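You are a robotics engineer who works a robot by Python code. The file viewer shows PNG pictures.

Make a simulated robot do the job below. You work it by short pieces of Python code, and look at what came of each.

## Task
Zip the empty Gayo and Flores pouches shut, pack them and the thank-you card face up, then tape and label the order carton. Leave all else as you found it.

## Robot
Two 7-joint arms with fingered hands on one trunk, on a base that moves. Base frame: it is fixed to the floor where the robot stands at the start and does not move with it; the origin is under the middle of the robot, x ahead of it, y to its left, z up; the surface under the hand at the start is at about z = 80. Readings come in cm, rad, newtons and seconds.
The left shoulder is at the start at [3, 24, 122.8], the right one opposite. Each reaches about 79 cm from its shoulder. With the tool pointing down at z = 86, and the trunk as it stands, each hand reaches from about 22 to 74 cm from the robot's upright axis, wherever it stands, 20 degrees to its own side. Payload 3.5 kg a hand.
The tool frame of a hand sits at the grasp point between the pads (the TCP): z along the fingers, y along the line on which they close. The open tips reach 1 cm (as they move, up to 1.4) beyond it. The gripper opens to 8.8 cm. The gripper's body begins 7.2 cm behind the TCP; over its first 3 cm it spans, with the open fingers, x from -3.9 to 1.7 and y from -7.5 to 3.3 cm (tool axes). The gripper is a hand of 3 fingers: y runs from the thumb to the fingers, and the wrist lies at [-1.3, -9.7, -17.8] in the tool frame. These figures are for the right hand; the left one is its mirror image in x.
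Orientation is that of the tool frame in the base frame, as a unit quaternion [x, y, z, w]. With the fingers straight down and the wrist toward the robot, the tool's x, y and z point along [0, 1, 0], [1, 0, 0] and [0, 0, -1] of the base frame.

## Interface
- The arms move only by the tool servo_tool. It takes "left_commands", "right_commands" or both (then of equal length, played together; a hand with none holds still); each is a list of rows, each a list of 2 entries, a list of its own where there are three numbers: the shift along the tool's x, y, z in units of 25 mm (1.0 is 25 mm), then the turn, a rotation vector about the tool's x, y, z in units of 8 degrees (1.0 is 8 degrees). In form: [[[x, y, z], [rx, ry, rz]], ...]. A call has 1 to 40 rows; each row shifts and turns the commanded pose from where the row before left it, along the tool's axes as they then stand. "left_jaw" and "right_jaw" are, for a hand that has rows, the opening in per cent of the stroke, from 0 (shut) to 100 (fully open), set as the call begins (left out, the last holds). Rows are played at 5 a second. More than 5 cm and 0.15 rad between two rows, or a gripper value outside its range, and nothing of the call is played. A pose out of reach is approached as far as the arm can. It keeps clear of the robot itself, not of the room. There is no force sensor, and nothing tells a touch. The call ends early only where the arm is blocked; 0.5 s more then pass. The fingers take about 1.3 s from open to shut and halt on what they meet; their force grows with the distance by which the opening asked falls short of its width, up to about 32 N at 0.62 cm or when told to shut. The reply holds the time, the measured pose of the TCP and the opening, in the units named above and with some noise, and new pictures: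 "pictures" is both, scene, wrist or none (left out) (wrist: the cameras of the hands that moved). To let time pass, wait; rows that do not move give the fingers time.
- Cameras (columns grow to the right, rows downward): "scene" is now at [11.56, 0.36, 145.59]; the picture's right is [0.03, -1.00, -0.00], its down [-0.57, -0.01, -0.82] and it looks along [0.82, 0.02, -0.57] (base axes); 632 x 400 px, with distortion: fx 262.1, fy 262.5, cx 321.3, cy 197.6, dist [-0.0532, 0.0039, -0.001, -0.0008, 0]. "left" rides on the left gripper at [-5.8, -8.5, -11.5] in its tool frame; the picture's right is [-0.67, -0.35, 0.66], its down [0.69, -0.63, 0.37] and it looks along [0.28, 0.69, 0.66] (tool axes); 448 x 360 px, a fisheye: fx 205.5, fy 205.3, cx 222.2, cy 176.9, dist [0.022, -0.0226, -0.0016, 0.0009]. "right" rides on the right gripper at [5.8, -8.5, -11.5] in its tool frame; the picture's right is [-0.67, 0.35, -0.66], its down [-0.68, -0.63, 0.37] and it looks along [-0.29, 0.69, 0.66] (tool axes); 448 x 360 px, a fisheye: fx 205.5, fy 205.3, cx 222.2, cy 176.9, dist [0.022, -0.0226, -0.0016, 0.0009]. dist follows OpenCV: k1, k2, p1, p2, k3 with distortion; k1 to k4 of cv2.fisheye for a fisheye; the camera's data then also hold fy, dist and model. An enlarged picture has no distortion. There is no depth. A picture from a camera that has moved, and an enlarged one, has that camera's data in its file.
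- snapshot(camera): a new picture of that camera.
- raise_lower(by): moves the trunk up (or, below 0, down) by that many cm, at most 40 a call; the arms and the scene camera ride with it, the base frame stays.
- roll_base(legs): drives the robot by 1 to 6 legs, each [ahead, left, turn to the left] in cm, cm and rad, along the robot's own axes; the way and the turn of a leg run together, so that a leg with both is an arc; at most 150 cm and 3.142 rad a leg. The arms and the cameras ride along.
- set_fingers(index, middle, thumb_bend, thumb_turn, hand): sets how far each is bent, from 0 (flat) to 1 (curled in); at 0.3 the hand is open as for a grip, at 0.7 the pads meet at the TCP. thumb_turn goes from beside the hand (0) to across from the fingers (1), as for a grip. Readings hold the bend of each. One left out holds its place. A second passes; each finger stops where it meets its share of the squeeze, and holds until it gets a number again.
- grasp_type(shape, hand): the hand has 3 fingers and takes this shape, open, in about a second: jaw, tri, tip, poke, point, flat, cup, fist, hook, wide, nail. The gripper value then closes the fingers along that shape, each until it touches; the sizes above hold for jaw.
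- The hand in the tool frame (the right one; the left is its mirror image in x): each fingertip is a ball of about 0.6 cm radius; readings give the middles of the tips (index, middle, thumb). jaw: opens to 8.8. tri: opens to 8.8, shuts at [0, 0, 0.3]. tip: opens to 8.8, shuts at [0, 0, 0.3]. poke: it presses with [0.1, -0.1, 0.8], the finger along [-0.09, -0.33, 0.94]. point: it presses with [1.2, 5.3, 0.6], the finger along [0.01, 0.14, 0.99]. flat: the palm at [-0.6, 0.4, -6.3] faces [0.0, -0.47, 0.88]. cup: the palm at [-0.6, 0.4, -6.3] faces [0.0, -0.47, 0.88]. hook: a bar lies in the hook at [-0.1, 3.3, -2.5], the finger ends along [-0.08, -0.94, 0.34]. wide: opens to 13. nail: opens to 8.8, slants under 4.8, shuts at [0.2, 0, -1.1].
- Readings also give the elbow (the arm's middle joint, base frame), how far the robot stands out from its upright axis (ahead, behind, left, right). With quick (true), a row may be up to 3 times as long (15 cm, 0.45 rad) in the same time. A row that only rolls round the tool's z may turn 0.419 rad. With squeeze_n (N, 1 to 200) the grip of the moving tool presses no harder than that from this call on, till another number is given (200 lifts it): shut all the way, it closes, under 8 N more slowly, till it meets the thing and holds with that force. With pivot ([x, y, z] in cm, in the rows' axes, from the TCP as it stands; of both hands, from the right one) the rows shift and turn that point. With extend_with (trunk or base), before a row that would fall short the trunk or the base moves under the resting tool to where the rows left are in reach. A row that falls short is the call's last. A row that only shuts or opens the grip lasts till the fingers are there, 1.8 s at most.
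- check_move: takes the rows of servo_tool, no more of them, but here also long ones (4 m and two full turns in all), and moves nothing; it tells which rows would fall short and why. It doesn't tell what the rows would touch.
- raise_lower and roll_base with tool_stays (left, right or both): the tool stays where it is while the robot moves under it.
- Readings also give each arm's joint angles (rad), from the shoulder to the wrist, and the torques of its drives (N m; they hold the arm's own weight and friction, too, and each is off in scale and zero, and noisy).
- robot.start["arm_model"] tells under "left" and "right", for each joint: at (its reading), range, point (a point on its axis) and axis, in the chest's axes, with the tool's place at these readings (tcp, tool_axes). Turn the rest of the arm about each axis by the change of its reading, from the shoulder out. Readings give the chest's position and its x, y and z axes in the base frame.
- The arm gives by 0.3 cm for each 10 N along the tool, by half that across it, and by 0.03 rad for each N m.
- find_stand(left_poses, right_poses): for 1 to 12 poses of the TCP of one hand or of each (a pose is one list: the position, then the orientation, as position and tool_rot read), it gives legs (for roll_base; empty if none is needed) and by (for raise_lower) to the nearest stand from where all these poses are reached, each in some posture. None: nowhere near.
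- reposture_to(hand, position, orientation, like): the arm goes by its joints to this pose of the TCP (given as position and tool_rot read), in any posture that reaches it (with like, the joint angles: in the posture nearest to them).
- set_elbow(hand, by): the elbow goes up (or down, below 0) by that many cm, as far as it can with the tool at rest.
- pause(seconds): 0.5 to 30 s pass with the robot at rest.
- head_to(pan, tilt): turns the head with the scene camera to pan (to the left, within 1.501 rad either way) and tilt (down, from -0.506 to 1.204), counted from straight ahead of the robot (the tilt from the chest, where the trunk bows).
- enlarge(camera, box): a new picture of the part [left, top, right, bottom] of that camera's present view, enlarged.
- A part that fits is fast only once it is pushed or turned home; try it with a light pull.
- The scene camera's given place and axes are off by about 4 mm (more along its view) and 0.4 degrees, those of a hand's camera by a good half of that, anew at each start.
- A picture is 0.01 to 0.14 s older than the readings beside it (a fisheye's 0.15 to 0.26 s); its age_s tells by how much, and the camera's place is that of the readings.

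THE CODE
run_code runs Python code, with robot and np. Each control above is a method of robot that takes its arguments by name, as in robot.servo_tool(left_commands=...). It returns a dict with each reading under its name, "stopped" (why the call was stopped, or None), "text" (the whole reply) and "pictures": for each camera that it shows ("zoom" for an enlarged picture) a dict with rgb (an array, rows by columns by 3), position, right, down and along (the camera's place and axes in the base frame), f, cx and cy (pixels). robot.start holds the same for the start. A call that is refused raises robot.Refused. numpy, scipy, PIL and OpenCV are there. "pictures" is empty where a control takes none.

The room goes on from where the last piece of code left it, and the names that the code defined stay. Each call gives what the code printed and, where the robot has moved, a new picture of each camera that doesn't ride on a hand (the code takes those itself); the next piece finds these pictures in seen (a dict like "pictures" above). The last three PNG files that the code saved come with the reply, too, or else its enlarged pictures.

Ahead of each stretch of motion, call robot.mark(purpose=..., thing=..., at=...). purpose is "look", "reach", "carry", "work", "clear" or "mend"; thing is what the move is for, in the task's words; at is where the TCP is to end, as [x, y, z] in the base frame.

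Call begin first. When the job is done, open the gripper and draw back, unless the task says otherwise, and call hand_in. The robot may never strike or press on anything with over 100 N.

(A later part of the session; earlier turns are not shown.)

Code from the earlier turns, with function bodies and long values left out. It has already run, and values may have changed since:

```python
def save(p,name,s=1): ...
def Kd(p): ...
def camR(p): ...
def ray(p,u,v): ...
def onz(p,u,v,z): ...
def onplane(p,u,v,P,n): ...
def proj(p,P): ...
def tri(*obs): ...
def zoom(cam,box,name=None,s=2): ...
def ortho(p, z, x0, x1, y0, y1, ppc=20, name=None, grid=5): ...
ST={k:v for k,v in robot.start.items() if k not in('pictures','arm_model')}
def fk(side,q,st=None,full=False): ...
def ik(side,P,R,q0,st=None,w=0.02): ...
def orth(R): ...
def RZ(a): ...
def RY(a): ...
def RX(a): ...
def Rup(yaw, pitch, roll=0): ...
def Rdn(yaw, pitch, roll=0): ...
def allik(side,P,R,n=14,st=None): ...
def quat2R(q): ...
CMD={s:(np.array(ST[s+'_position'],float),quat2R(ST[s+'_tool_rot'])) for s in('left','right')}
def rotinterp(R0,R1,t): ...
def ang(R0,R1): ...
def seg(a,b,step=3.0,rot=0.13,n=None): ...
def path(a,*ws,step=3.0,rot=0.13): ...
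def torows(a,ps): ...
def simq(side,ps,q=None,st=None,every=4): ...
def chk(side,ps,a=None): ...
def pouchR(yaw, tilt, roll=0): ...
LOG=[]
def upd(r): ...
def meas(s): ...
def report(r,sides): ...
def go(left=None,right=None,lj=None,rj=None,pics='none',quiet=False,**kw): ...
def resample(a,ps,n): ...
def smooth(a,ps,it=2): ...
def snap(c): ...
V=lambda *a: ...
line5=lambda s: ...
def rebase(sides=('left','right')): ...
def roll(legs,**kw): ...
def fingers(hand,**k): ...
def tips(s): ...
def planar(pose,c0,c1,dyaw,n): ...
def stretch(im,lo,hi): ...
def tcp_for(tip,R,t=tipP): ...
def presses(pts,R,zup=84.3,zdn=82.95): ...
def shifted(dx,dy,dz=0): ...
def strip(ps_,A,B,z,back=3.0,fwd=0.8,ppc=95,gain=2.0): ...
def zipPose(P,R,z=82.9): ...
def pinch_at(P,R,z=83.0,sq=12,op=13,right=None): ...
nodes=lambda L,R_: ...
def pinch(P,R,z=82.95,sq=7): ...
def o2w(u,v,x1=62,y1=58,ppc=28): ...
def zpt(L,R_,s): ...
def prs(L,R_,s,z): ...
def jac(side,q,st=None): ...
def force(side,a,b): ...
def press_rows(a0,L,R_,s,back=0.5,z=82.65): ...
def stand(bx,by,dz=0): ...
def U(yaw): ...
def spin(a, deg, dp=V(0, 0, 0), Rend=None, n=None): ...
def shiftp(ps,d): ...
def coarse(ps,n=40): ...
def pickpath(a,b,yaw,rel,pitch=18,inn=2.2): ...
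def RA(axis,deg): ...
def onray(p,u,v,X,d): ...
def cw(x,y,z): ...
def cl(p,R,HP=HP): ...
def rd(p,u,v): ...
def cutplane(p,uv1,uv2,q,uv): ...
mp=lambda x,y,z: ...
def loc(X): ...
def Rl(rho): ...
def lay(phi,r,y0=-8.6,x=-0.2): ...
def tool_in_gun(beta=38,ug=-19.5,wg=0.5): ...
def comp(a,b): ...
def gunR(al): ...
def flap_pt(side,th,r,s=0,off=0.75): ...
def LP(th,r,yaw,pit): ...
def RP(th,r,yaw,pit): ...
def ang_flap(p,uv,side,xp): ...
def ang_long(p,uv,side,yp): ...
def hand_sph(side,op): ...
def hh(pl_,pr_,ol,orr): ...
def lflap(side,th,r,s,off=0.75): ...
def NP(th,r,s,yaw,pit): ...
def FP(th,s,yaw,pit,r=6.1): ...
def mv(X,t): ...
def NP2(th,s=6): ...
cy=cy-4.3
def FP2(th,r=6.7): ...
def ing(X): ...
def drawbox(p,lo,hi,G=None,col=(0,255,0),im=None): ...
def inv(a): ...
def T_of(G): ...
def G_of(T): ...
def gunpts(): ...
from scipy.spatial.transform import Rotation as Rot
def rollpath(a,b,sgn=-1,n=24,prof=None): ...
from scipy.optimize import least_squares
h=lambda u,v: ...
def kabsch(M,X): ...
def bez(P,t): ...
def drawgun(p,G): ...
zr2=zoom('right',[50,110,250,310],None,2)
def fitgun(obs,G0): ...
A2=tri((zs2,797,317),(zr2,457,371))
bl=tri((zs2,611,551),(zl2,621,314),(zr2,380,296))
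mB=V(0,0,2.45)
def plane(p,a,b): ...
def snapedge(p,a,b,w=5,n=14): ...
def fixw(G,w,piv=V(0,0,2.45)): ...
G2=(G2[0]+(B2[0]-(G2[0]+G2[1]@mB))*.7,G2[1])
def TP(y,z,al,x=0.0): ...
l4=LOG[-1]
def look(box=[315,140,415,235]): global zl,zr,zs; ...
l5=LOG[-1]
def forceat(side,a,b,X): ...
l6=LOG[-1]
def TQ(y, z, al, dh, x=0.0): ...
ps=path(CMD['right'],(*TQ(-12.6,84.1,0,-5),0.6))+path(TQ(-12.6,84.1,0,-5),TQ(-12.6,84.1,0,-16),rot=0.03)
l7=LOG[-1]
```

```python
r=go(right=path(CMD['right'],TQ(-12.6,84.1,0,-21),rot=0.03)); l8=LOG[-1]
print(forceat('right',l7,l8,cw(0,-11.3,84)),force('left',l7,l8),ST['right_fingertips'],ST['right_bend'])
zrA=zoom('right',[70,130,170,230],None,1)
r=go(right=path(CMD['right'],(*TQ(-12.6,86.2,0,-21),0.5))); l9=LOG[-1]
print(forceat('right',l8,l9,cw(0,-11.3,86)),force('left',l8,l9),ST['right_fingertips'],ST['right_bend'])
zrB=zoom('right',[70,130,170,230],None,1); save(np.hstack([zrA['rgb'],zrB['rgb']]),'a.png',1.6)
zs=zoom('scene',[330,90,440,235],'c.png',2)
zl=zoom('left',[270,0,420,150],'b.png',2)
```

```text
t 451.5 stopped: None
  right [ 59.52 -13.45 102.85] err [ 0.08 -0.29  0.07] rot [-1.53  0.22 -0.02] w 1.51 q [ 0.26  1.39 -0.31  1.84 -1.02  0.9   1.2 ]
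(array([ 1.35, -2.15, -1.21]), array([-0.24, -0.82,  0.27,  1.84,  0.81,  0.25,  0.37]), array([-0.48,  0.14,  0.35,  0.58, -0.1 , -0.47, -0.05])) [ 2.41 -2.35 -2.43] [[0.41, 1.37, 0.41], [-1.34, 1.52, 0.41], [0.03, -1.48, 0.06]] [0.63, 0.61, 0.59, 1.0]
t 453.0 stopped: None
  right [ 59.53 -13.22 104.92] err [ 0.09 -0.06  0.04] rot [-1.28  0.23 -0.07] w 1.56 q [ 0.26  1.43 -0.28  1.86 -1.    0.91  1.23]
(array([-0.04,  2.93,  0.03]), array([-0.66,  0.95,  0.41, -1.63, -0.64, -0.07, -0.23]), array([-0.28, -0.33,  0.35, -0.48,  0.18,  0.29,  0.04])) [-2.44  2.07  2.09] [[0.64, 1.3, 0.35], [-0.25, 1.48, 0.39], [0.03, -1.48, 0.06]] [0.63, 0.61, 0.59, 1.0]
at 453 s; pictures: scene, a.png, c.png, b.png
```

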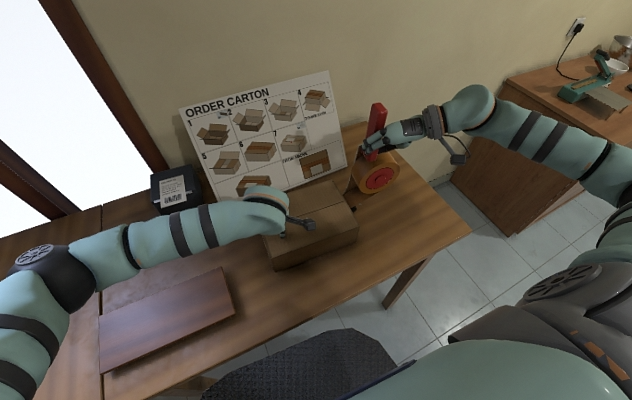

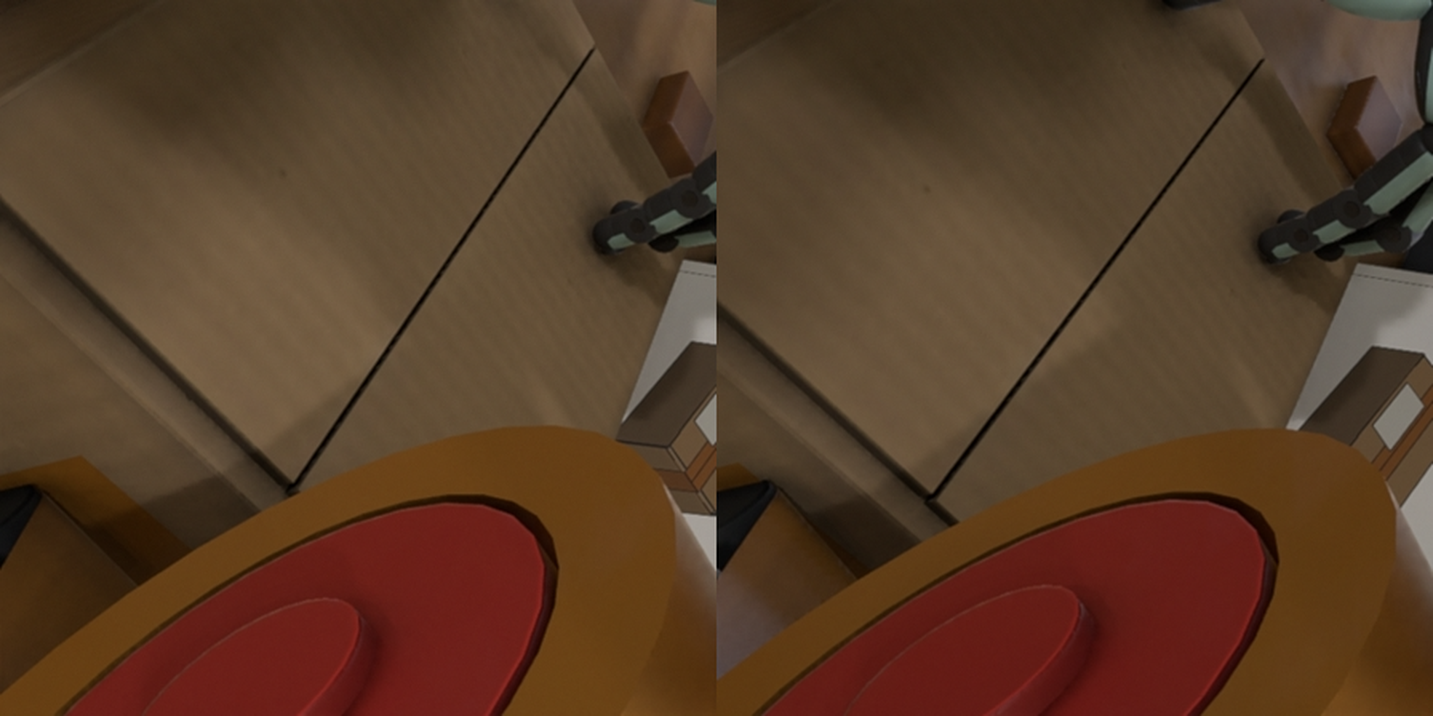

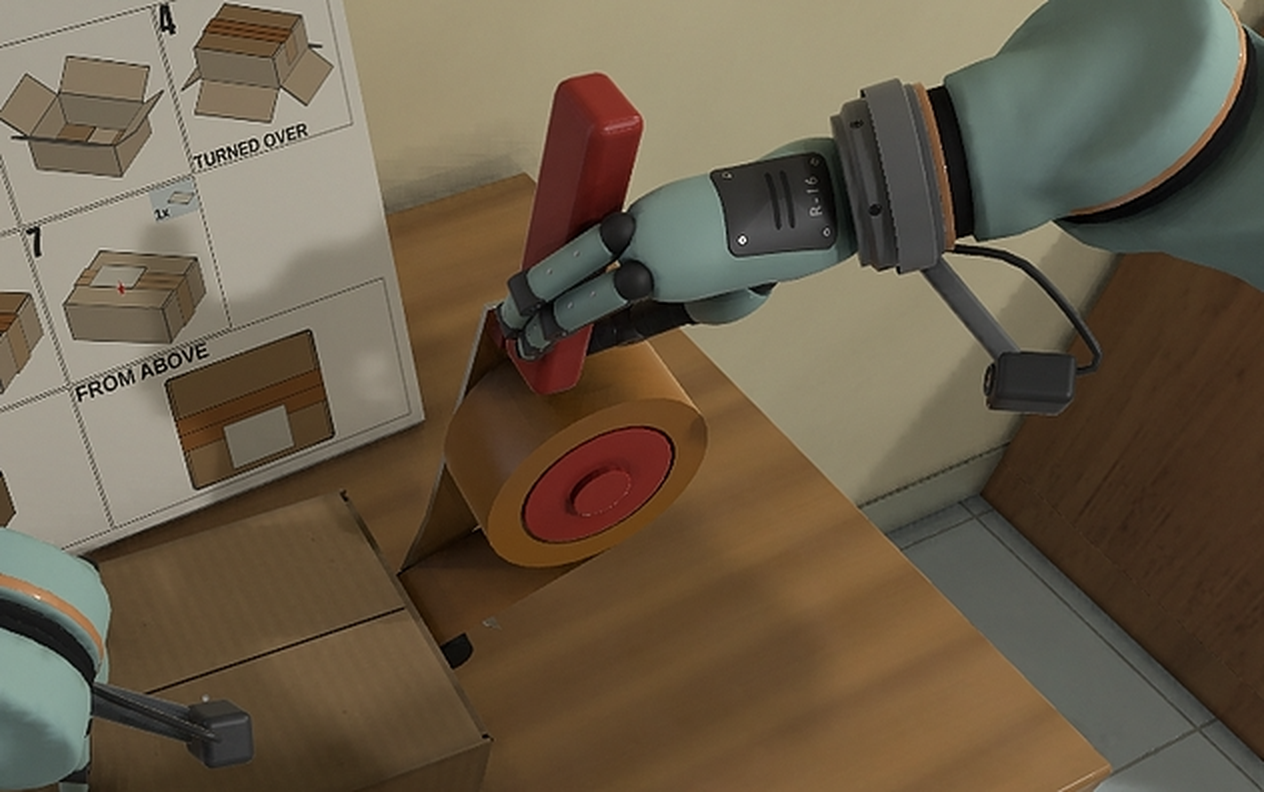

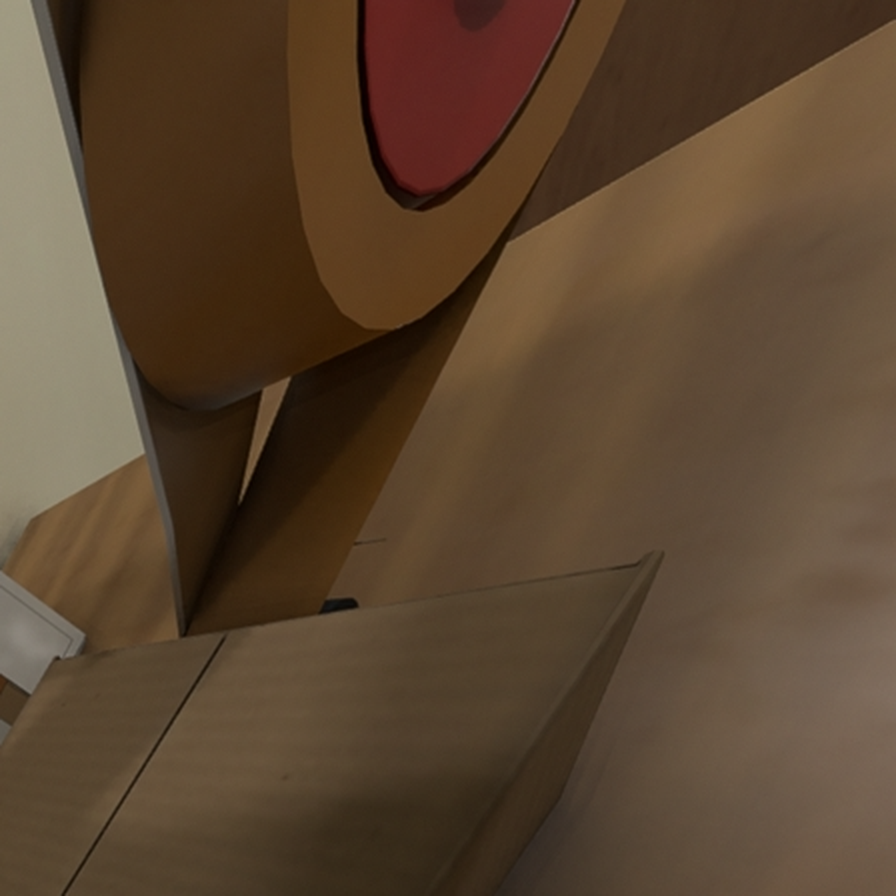

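```python
zr=zoom('right',[25,120,245,340],'a.png',2)
zz=zoom('right',[35,165,115,245],'b.png',2)
zs=zoom('scene',[335,140,425,225],'c.png',2)
```

```text
at 453 s; pictures: a.png, b.png, c.png
```

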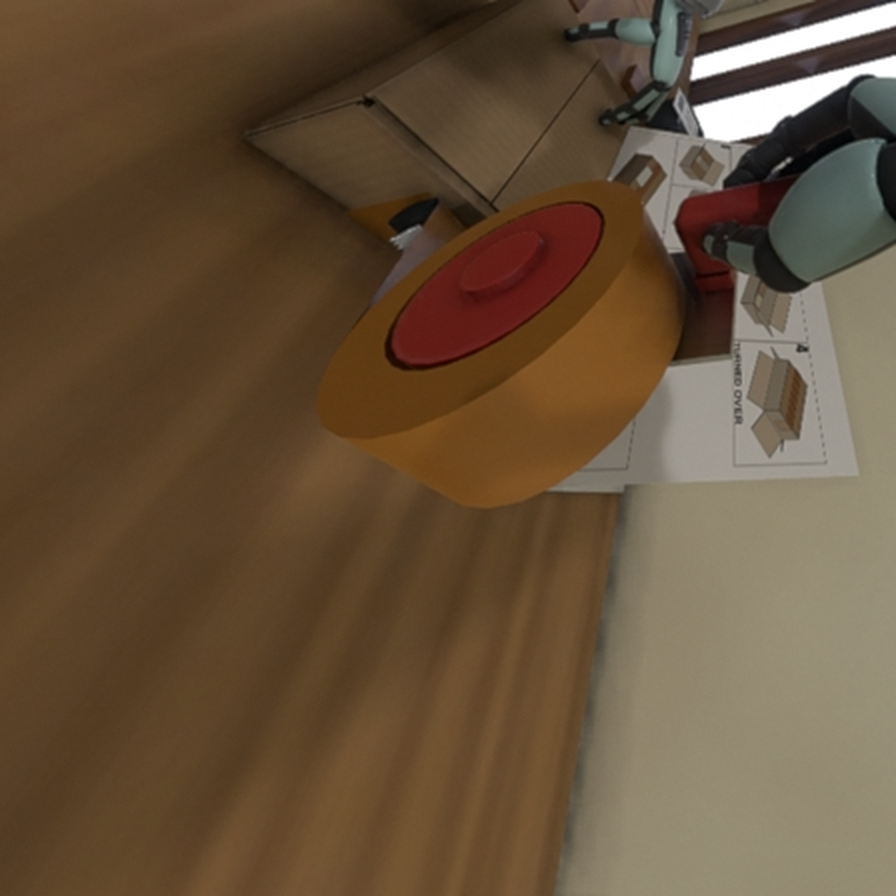

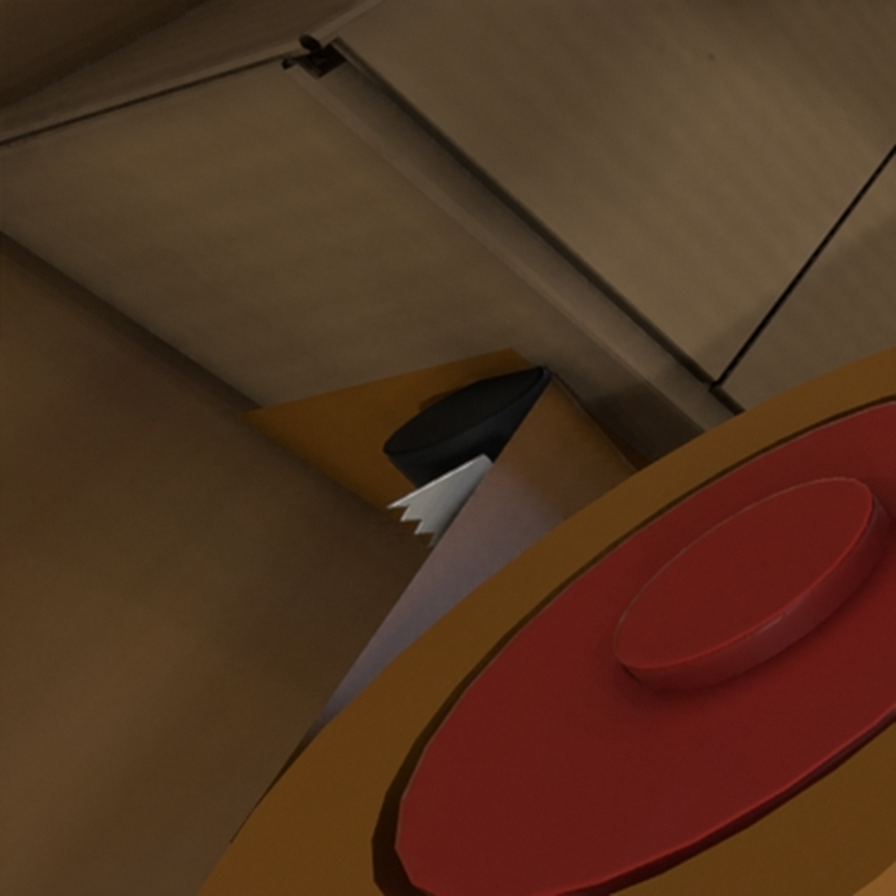

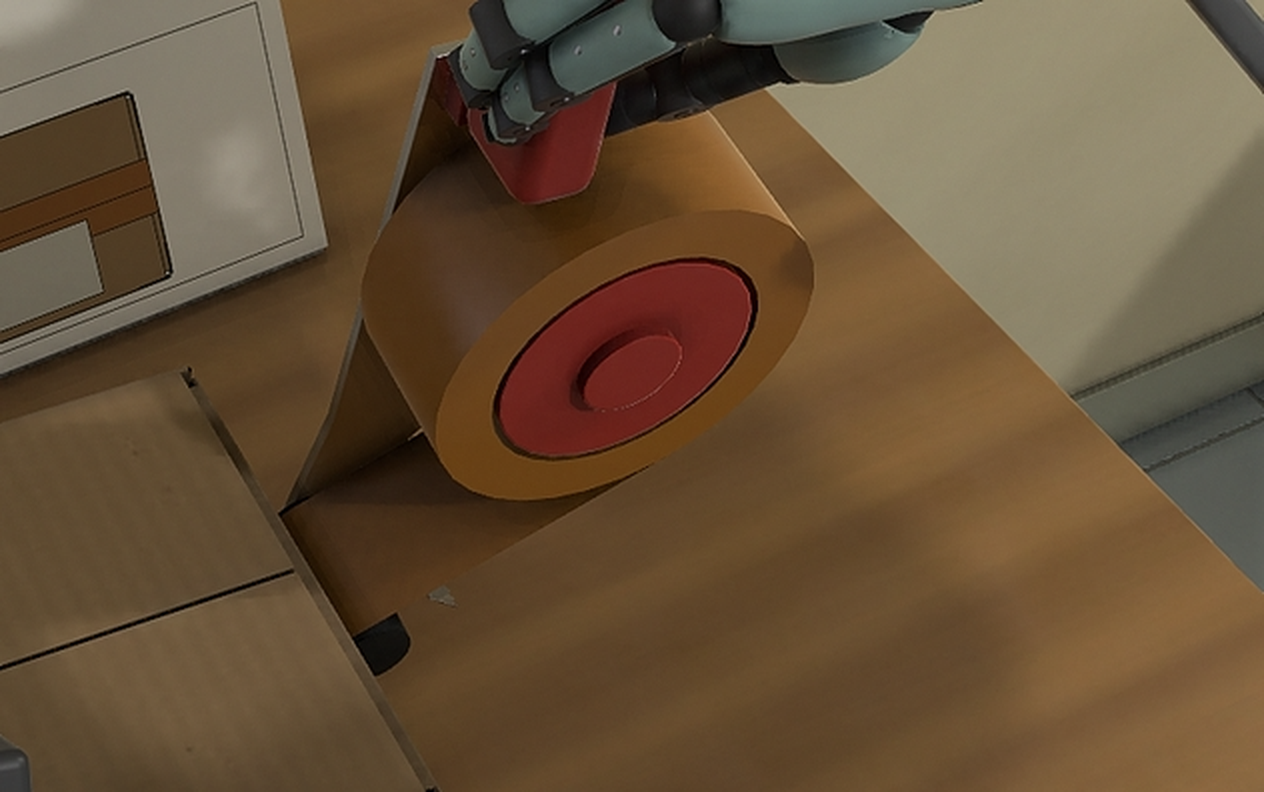

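```python
mC=G2[1].T@(onplane(zr2,748,573,G2[0]+G2[1]@V(0,0,-2.55),G2[1][:,2])-G2[0]); mBl=G2[1].T@(bl[0]-G2[0]); mA=G2[1].T@(A2[0]-G2[0]); print(mC,mBl,mA)
def fitgun(obs,G0,edges=()):
    N=[plane(p,*snapedge(p,a,b)) for p,a,b in edges]
    def res(x):
        G=(G0[0]+x[:3],Rot.from_rotvec(x[3:]).as_matrix()@G0[1]); out=[]
        for p,m,u,v in obs:
            X=G[0]+G[1]@np.array(m,float); w=rd(p,u,v); o=np.array(p['position'],float); d=X-o; out+=list(d-w*(d@w))
        return np.array(out+[12*n@G[1][:,2] for n in N])
    s=least_squares(res,np.zeros(6)); x=s.x; rr=res(x); k=3*len(obs); print('res',np.round(np.linalg.norm(rr[:k].reshape(-1,3),axis=1),2),np.round(rr[k:],2))
    G=(G0[0]+x[:3],Rot.from_rotvec(x[3:]).as_matrix()@G0[1]); gunrep(G); return G
def gunrep(G):
    R=RZ(-cy)@G[1]; u=R[:,0]; w=R[:,2]
    print('roller',loc(G[0]),'alpha %.1f'%np.degrees(np.arctan2(-u[1],-u[2])),'w yaw %.1f pitch %.1f'%(np.degrees(np.arctan2(-w[1],-w[0])),np.degrees(np.arcsin(w[2]))),'TCP in gun',np.round(G[1].T@(meas('right')[0]-G[0]),2),'tool z in gun',np.round(G[1].T@meas('right')[1][:,2],2))
G3=fitgun([(zs,mA,631,373),(zr,mA,502,262),(zz,mB,466,410),(zr,mC,733,357),(zz,mBl,388,508),(zs,mBl,456,607),(zl,mBl,386,540)],(cw(0,-12.6,86.2),gunR(0)),[(zs,(714,116),(800,233)),(zr,(345,442),(455,498)),(zz,(556,379),(632,464)),(zl,(245,398),(385,333))])
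for uv in[(243,412),(514,350),(400,425),(470,385)]: print(loc(onplane(zz,*uv,cw(0,-11.3,0),U(cy+90))))
print(loc(onplane(zz,300,68,cw(0,-11.3,0),U(cy+90))),loc(onz(zz,718,385,88.6)))
```

```text
[-18.19   7.51  -2.55] [-1.13  2.54  2.18] [-10.43   6.     2.59]
res [0.14 0.23 0.05 0.03 0.18 0.23 0.1 ] [ 0.52  0.05  0.17 -0.4 ]
roller [  0.17 -12.81  86.14] alpha -0.3 w yaw -7.8 pitch 2.3 TCP in gun [-18.75   3.37   0.96] tool z in gun [ 0.8  -0.37 -0.48]
[ -2.56 -11.3   80.25]
[ -2.45 -11.3   86.52]
[ -1.42 -11.3   82.77]
[ -1.94 -11.3   84.99]
[ -8.21 -11.3   88.26] [ -0.14 -10.65  88.6 ]
at 453 s; pictures: none, as the robot has not moved
```

```python
def TW(y,z,al,dh=-21,x=0.0,yaw=0):
    p,R=TQ(y,z,al,dh,x); c=cw(x,y,z); Q=RZ(yaw); return c+Q@(p-c),Q@R
ks=[(-12.6,86.9,0,-21,-.05,2.5),(-12.6,87.6,0,-21,-.1,4.5),(-12.45,88.3,1.5,-21,-.15,5),(-12.15,88.8,3.5,-21,-.2,5),(-11.75,89.2,5.5,-21,-.2,5),(-11.2,89.5,8,-21,-.2,5),(-10.6,89.6,10,-21,-.2,5),(-9.9,89.6,11.5,-20.5,-.2,5),(-9.1,89.55,13,-20,-.2,5),(-8.3,89.5,14,-20,-.2,5)]
ps=[TW(*k) for k in ks]
robot.mark(purpose='work',thing='order carton (tape along the seam)',at=[float(x) for x in ps[-1][0]])
r=go(right=ps); l10=LOG[-1]
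print(forceat('right',l9,l10,cw(0,-8,89)),force('left',l9,l10),ST['right_fingertips'],ST['right_bend'])
zr=zoom('right',[25,120,245,340],'a.png',2)
zl=zoom('left',[270,0,420,150],'b.png',2)
zs=zoom('scene',[315,120,415,225],'c.png',2)
```

```text
t 455.4 stopped: None
  right [ 59.08  -4.11 108.45] err [-0.03  0.18 -0.01] rot [-0.3   0.18  0.01] w 1.17 q [ 0.74  1.44 -0.61  2.09 -1.47  0.89  1.79]
(array([-5.74, -1.47,  3.93]), array([ 1.44, -1.01, -0.21, -2.33, -0.98, -1.  , -0.23]), array([ 0.91, -0.43, -0.63, -1.12,  0.19,  0.66,  0.6 ])) [ 0.02 -0.26 -0.61] [[0.24, 1.23, 0.21], [-1.01, 0.44, -0.22], [1.82, -1.11, -0.01]] [0.65, 0.72, 0.64, 0.91]
at 455 s; pictures: scene, a.png, b.png, c.png
```

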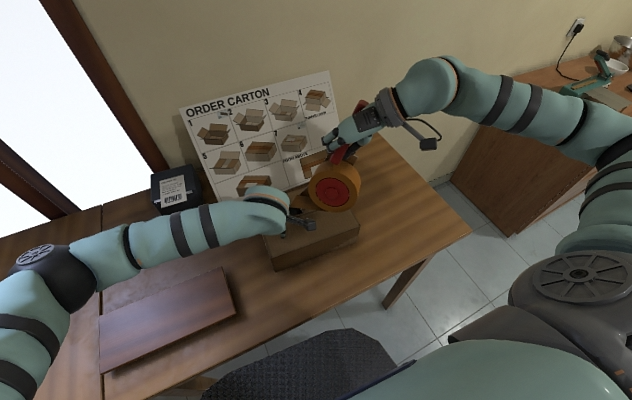

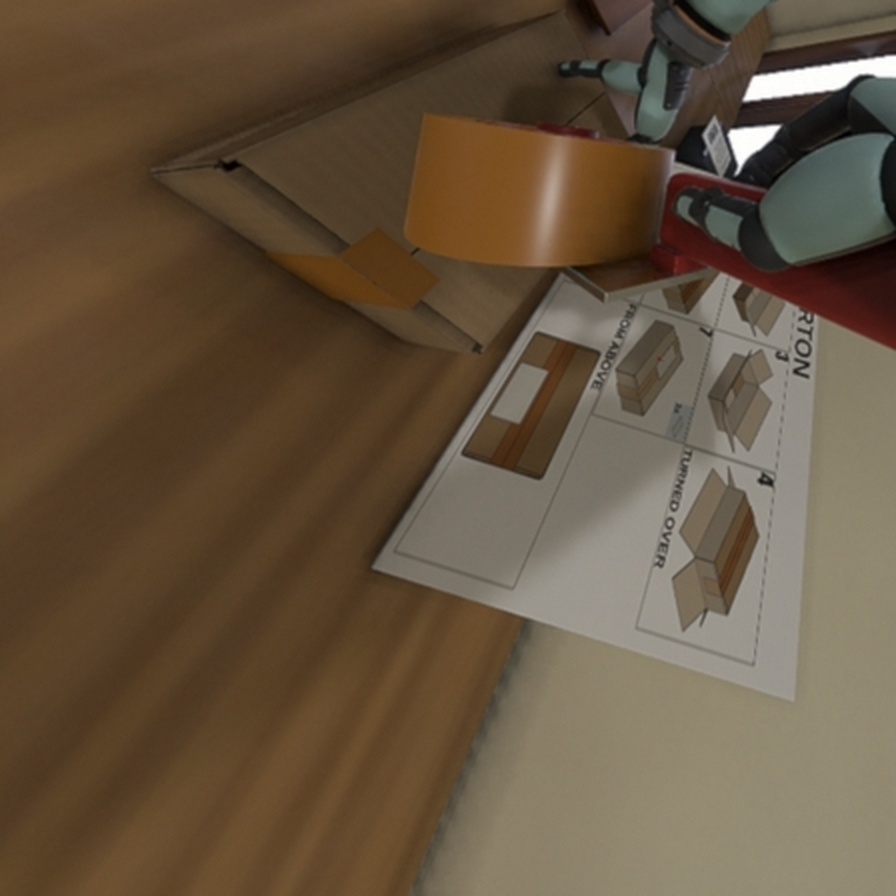

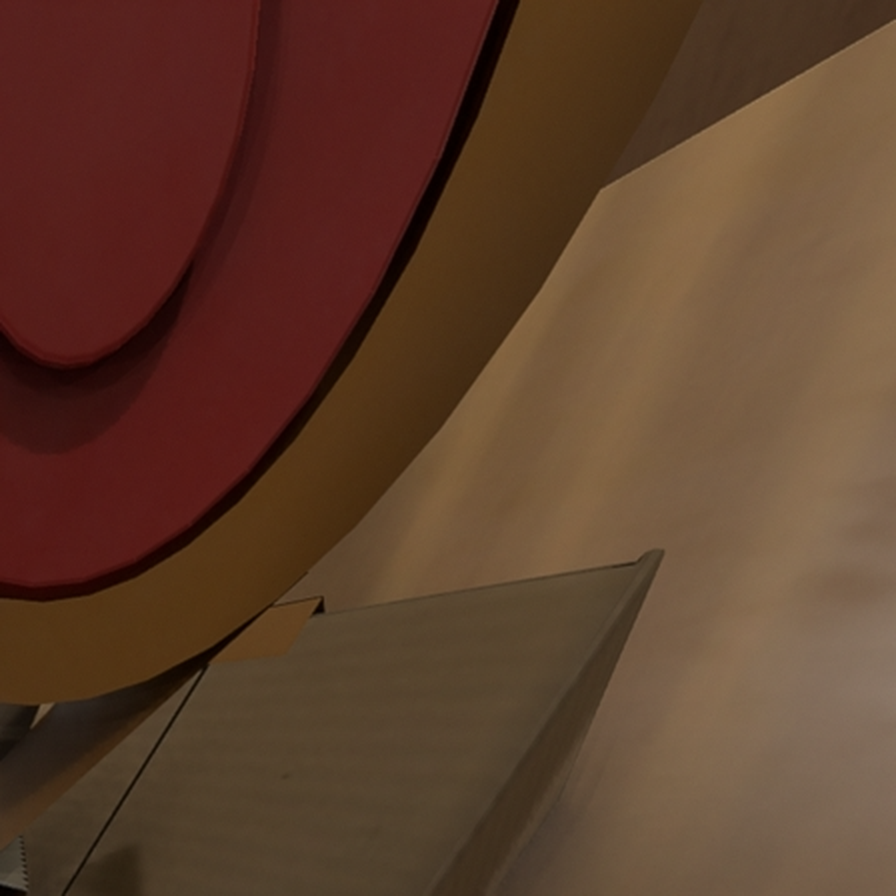

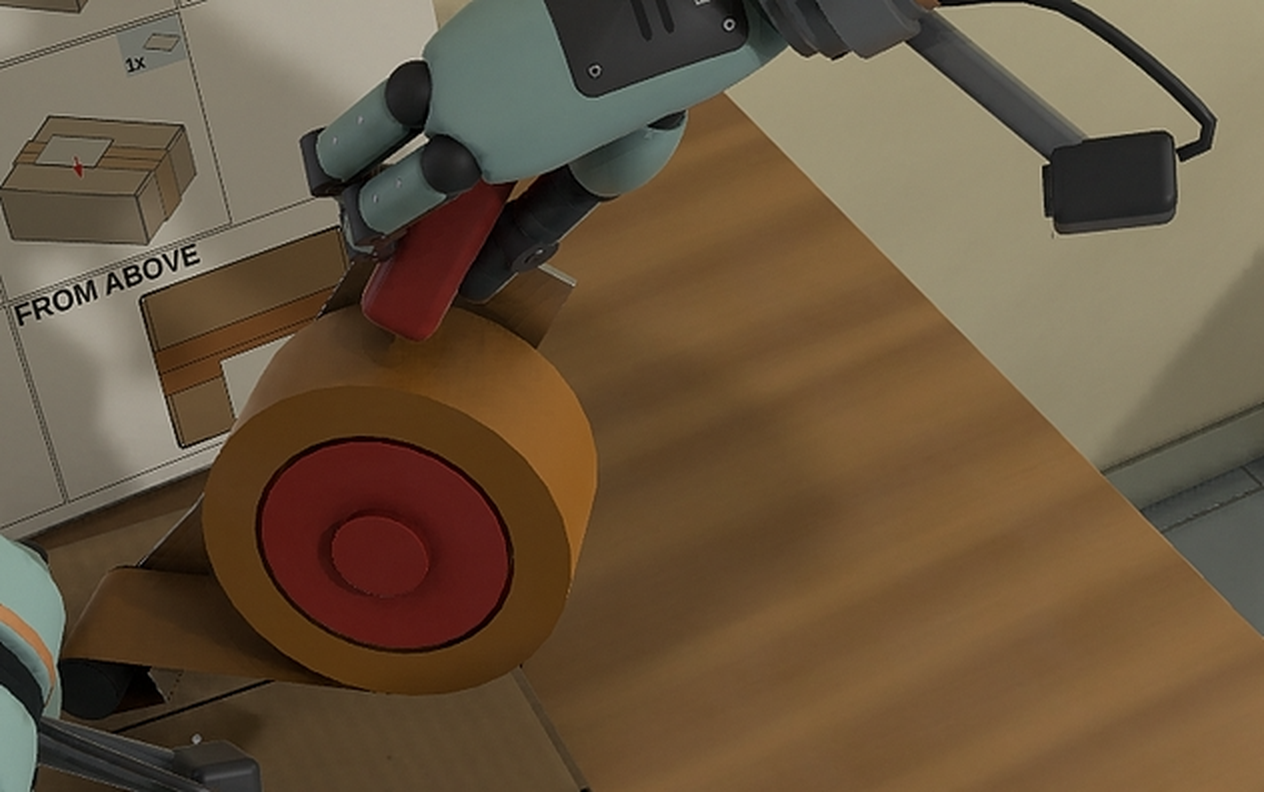

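```python
zr4,zl4,zs4=zr,zl,zs
pl=snap('left'); pr=snap('right'); save(np.hstack([pl['rgb'],pr['rgb']]),'a.png',1.7)
zl5=zoom('left',[190,0,370,180],'b.png',2)
zr5=zoom('right',[165,130,285,250],'c.png',2)
print(ST['right_fingertips'],meas('right'))
```

```text
[[0.24, 1.23, 0.21], [-1.01, 0.44, -0.22], [1.82, -1.11, -0.01]] (array([ 59.08,  -4.11, 108.45]), array([[-0.87, -0.06,  0.48],
       [ 0.01,  0.99,  0.14],
       [-0.48,  0.13, -0.86]]))
at 455 s; pictures: a.png, b.png, c.png
```

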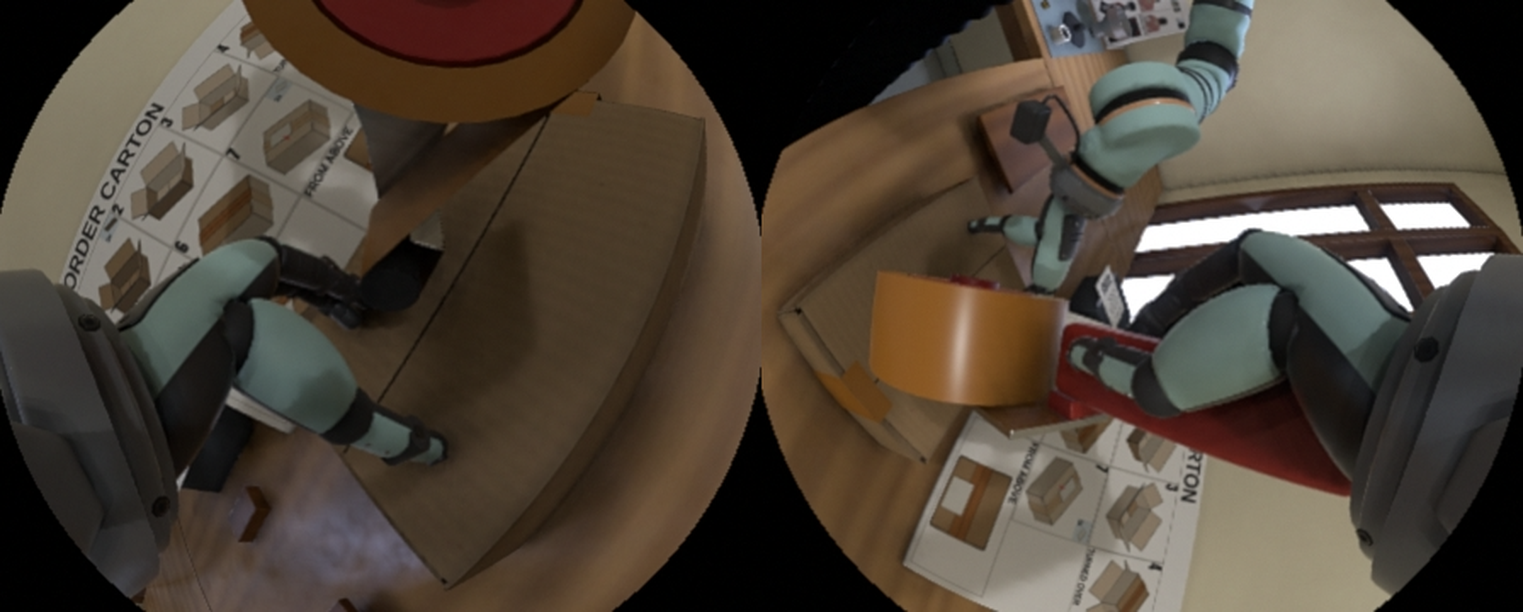

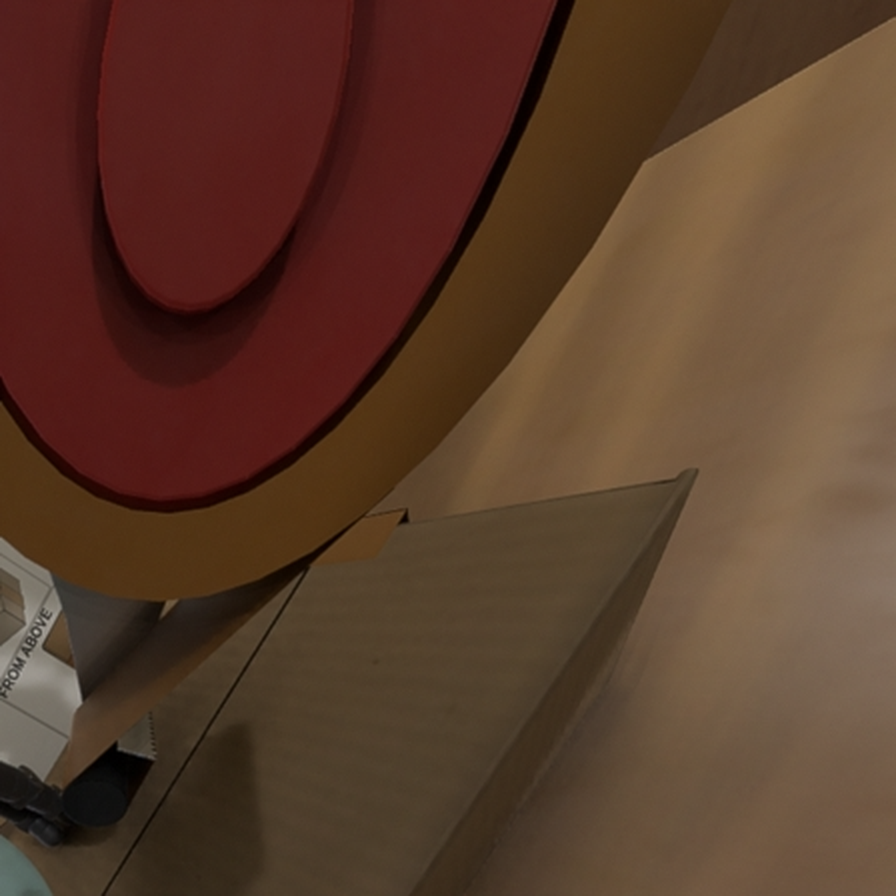

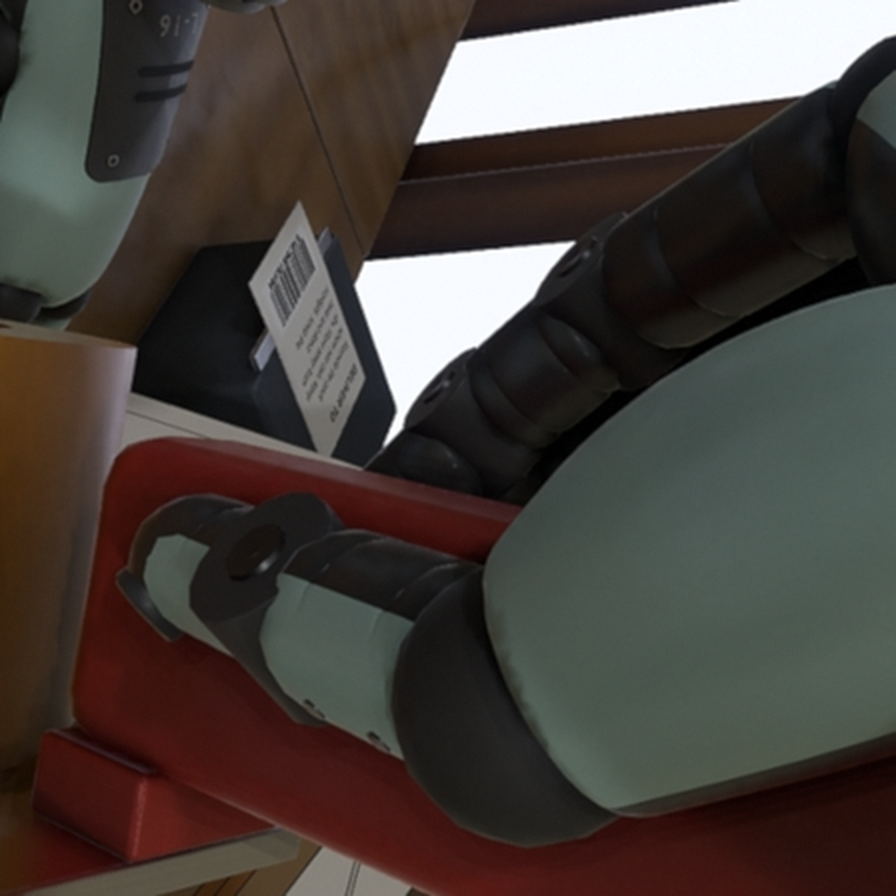

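```python
G0=(cw(3,1,91),RZ(-35)@gunR(-20))
G4=fitgun([(zs4,mA,380,555),(zs4,mB,92,690),(zl5,mB,95,800),(zl5,mA,228,108),(zr4,mC,606,298),(zs4,mC,575,285),(zl5,mBl,156,758),(zs4,mBl,165,702)],G0,[(zr4,(425,120),(405,228))])
def ingun(G,X): return np.round(G[1].T@(X-G[0]),2)
print([ingun(G4,t) for t in tips('right')]); print(comp(inv(G4),meas('right')))
save(drawgun(zs4,G4),'a.png')
zs5=zoom('scene',[290,70,440,220],None,2); save(drawbox(zs5,(-30.4,2.9,-0.6),(-17.9,4.9,2.3),G4),'b.png')
save(drawbox(zr4,(-30.4,2.9,-0.6),(-17.9,4.9,2.3),G4),'c.png')
# tape piece
for uv in[(341,258),(378,228),(440,280),(413,309),(268,253)]: print(uv,loc(onz(zr4,*uv,88.7)),loc(onplane(zr4,*uv,cw(0,-11.4,0),U(cy+90))))
print(loc(tri((zr4,378,228),(zl4,287,654))[0]),loc(tri((zr4,341,258),(zl4,322,598))[0]))
```

```text
res [0.09 0.11 0.39 0.23 0.13 0.28 0.12 0.38] [-0.01]
roller [ 1.51  1.56 91.17] alpha -21.1 w yaw -38.9 pitch 13.0 TCP in gun [-19.24   2.73   0.48] tool z in gun [ 0.86 -0.17 -0.47]
[array([-18.66,   2.  ,   1.35]), array([-19.78,   1.76,   0.31]), array([-18.7 ,   4.77,   0.76])]
(array([-19.24,   2.73,   0.48]), array([[ 0.44,  0.23,  0.86],
       [ 0.7 , -0.7 , -0.17],
       [ 0.56,  0.68, -0.47]]))
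(341, 258) [ -2.44 -11.62  88.7 ] [ -2.1  -11.4   87.67]
(378, 228) [-2.6  -9.74 88.7 ] [ -4.48 -11.4   94.42]
(440, 280) [ 2.11 -9.7  88.7 ] [ -0.89 -11.4   94.54]
(413, 309) [  2.27 -11.52  88.7 ] [  2.55 -11.4   88.16]
(268, 253) [ -4.47 -12.95  88.7 ] [ -2.06 -11.4   79.34]
[-2.46 -9.68 88.61] [ -2.35 -11.59  88.6 ]
at 455 s; pictures: a.png, b.png, c.png
```

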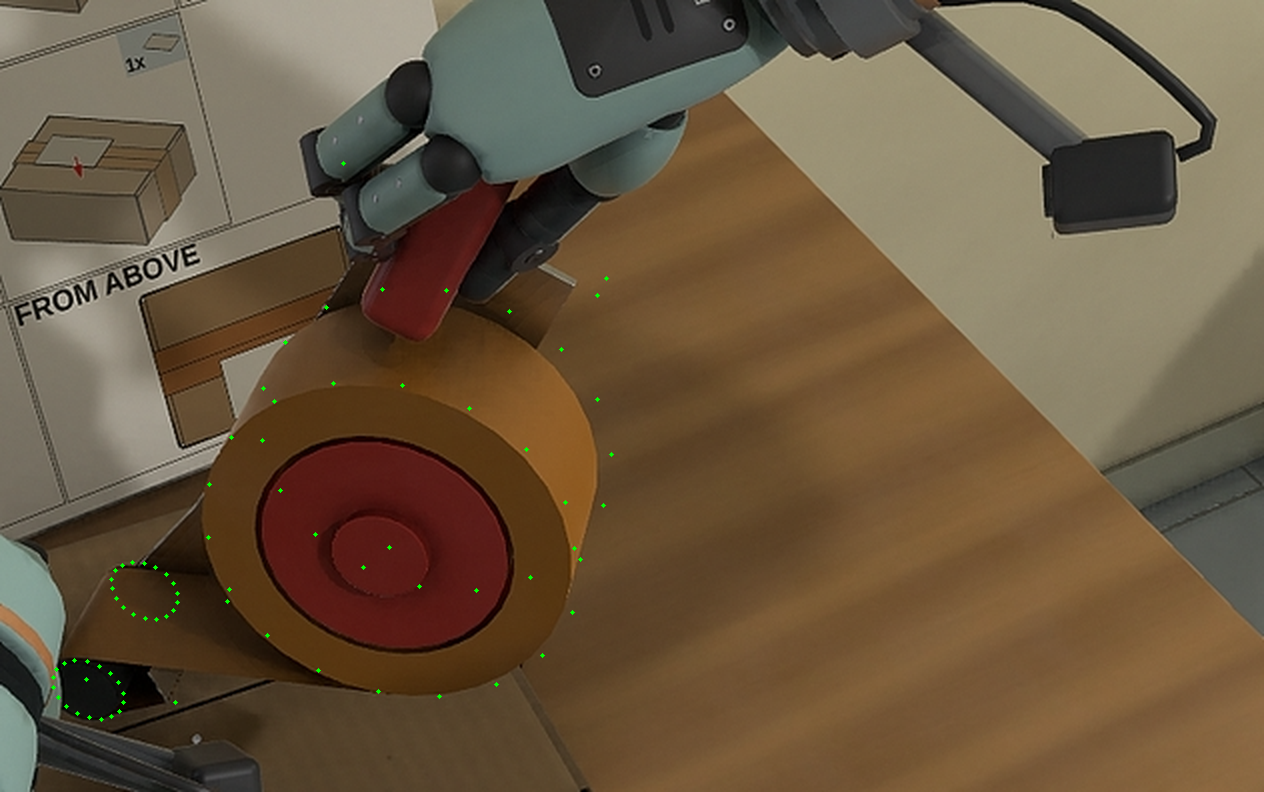

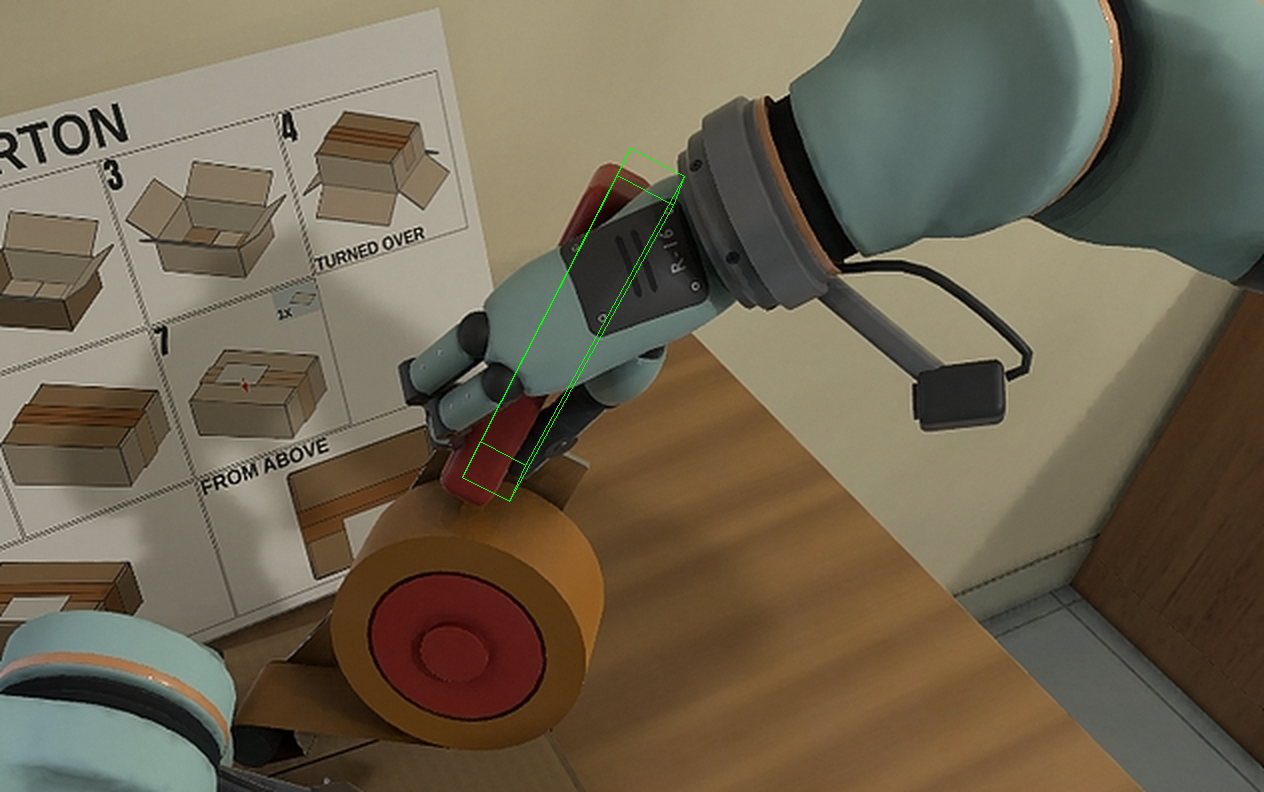

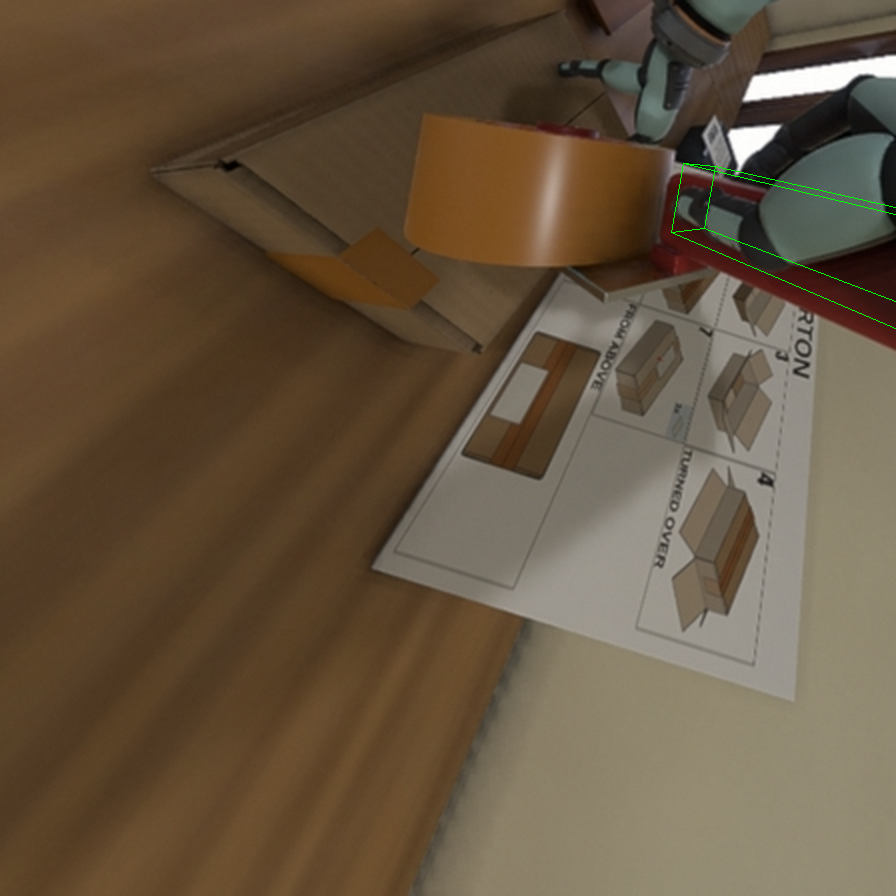

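```python
zt=zoom('scene',[340,110,500,330],'a.png',2); print(zt['rgb'].shape)
zw=zoom('right',[45,190,105,250],'b.png',2)
print(ST.keys()); print({k:ST[k] for k in ST if 'elbow' in k or 'stand' in k or 'chest' in k})
```

```text
(792, 1264, 3)
dict_keys(['stopped', 'text', 'time_s', 'left_position', 'left_tool_rot', 'left_width', 'left_shape', 'left_bend', 'left_fingertips', 'left_joint angles', 'left_joint torques', 'left_elbow', 'right_position', 'right_tool_rot', 'right_width', 'right_shape', 'right_bend', 'right_fingertips', 'right_joint angles', 'right_joint torques', 'right_elbow', 'trunk travel left (down, up)', 'robot x, y, heading', 'stands out', 'chest position', 'chest axes', 'head pan, tilt', "left joints allow a turn about the tool's z of", "right joints allow a turn about the tool's z of", 'right hand out of reach, approached as far as the arm can', 'stopped in row 11 (right hand)'])
{'left_elbow': [46.64, 40.91, 111.12], 'right_elbow': [30.03, -34.95, 122.04], 'stands out': [51.5, 26.2, 31.3, 58.9], 'chest position': [13.67, 16.96, 122.83], 'chest axes': [[0.998, 0.0011, -0.0631], [-0.001, 1.0, 0.0013], [0.0631, -0.0012, 0.998]]}
at 455 s; pictures: a.png, b.png
```

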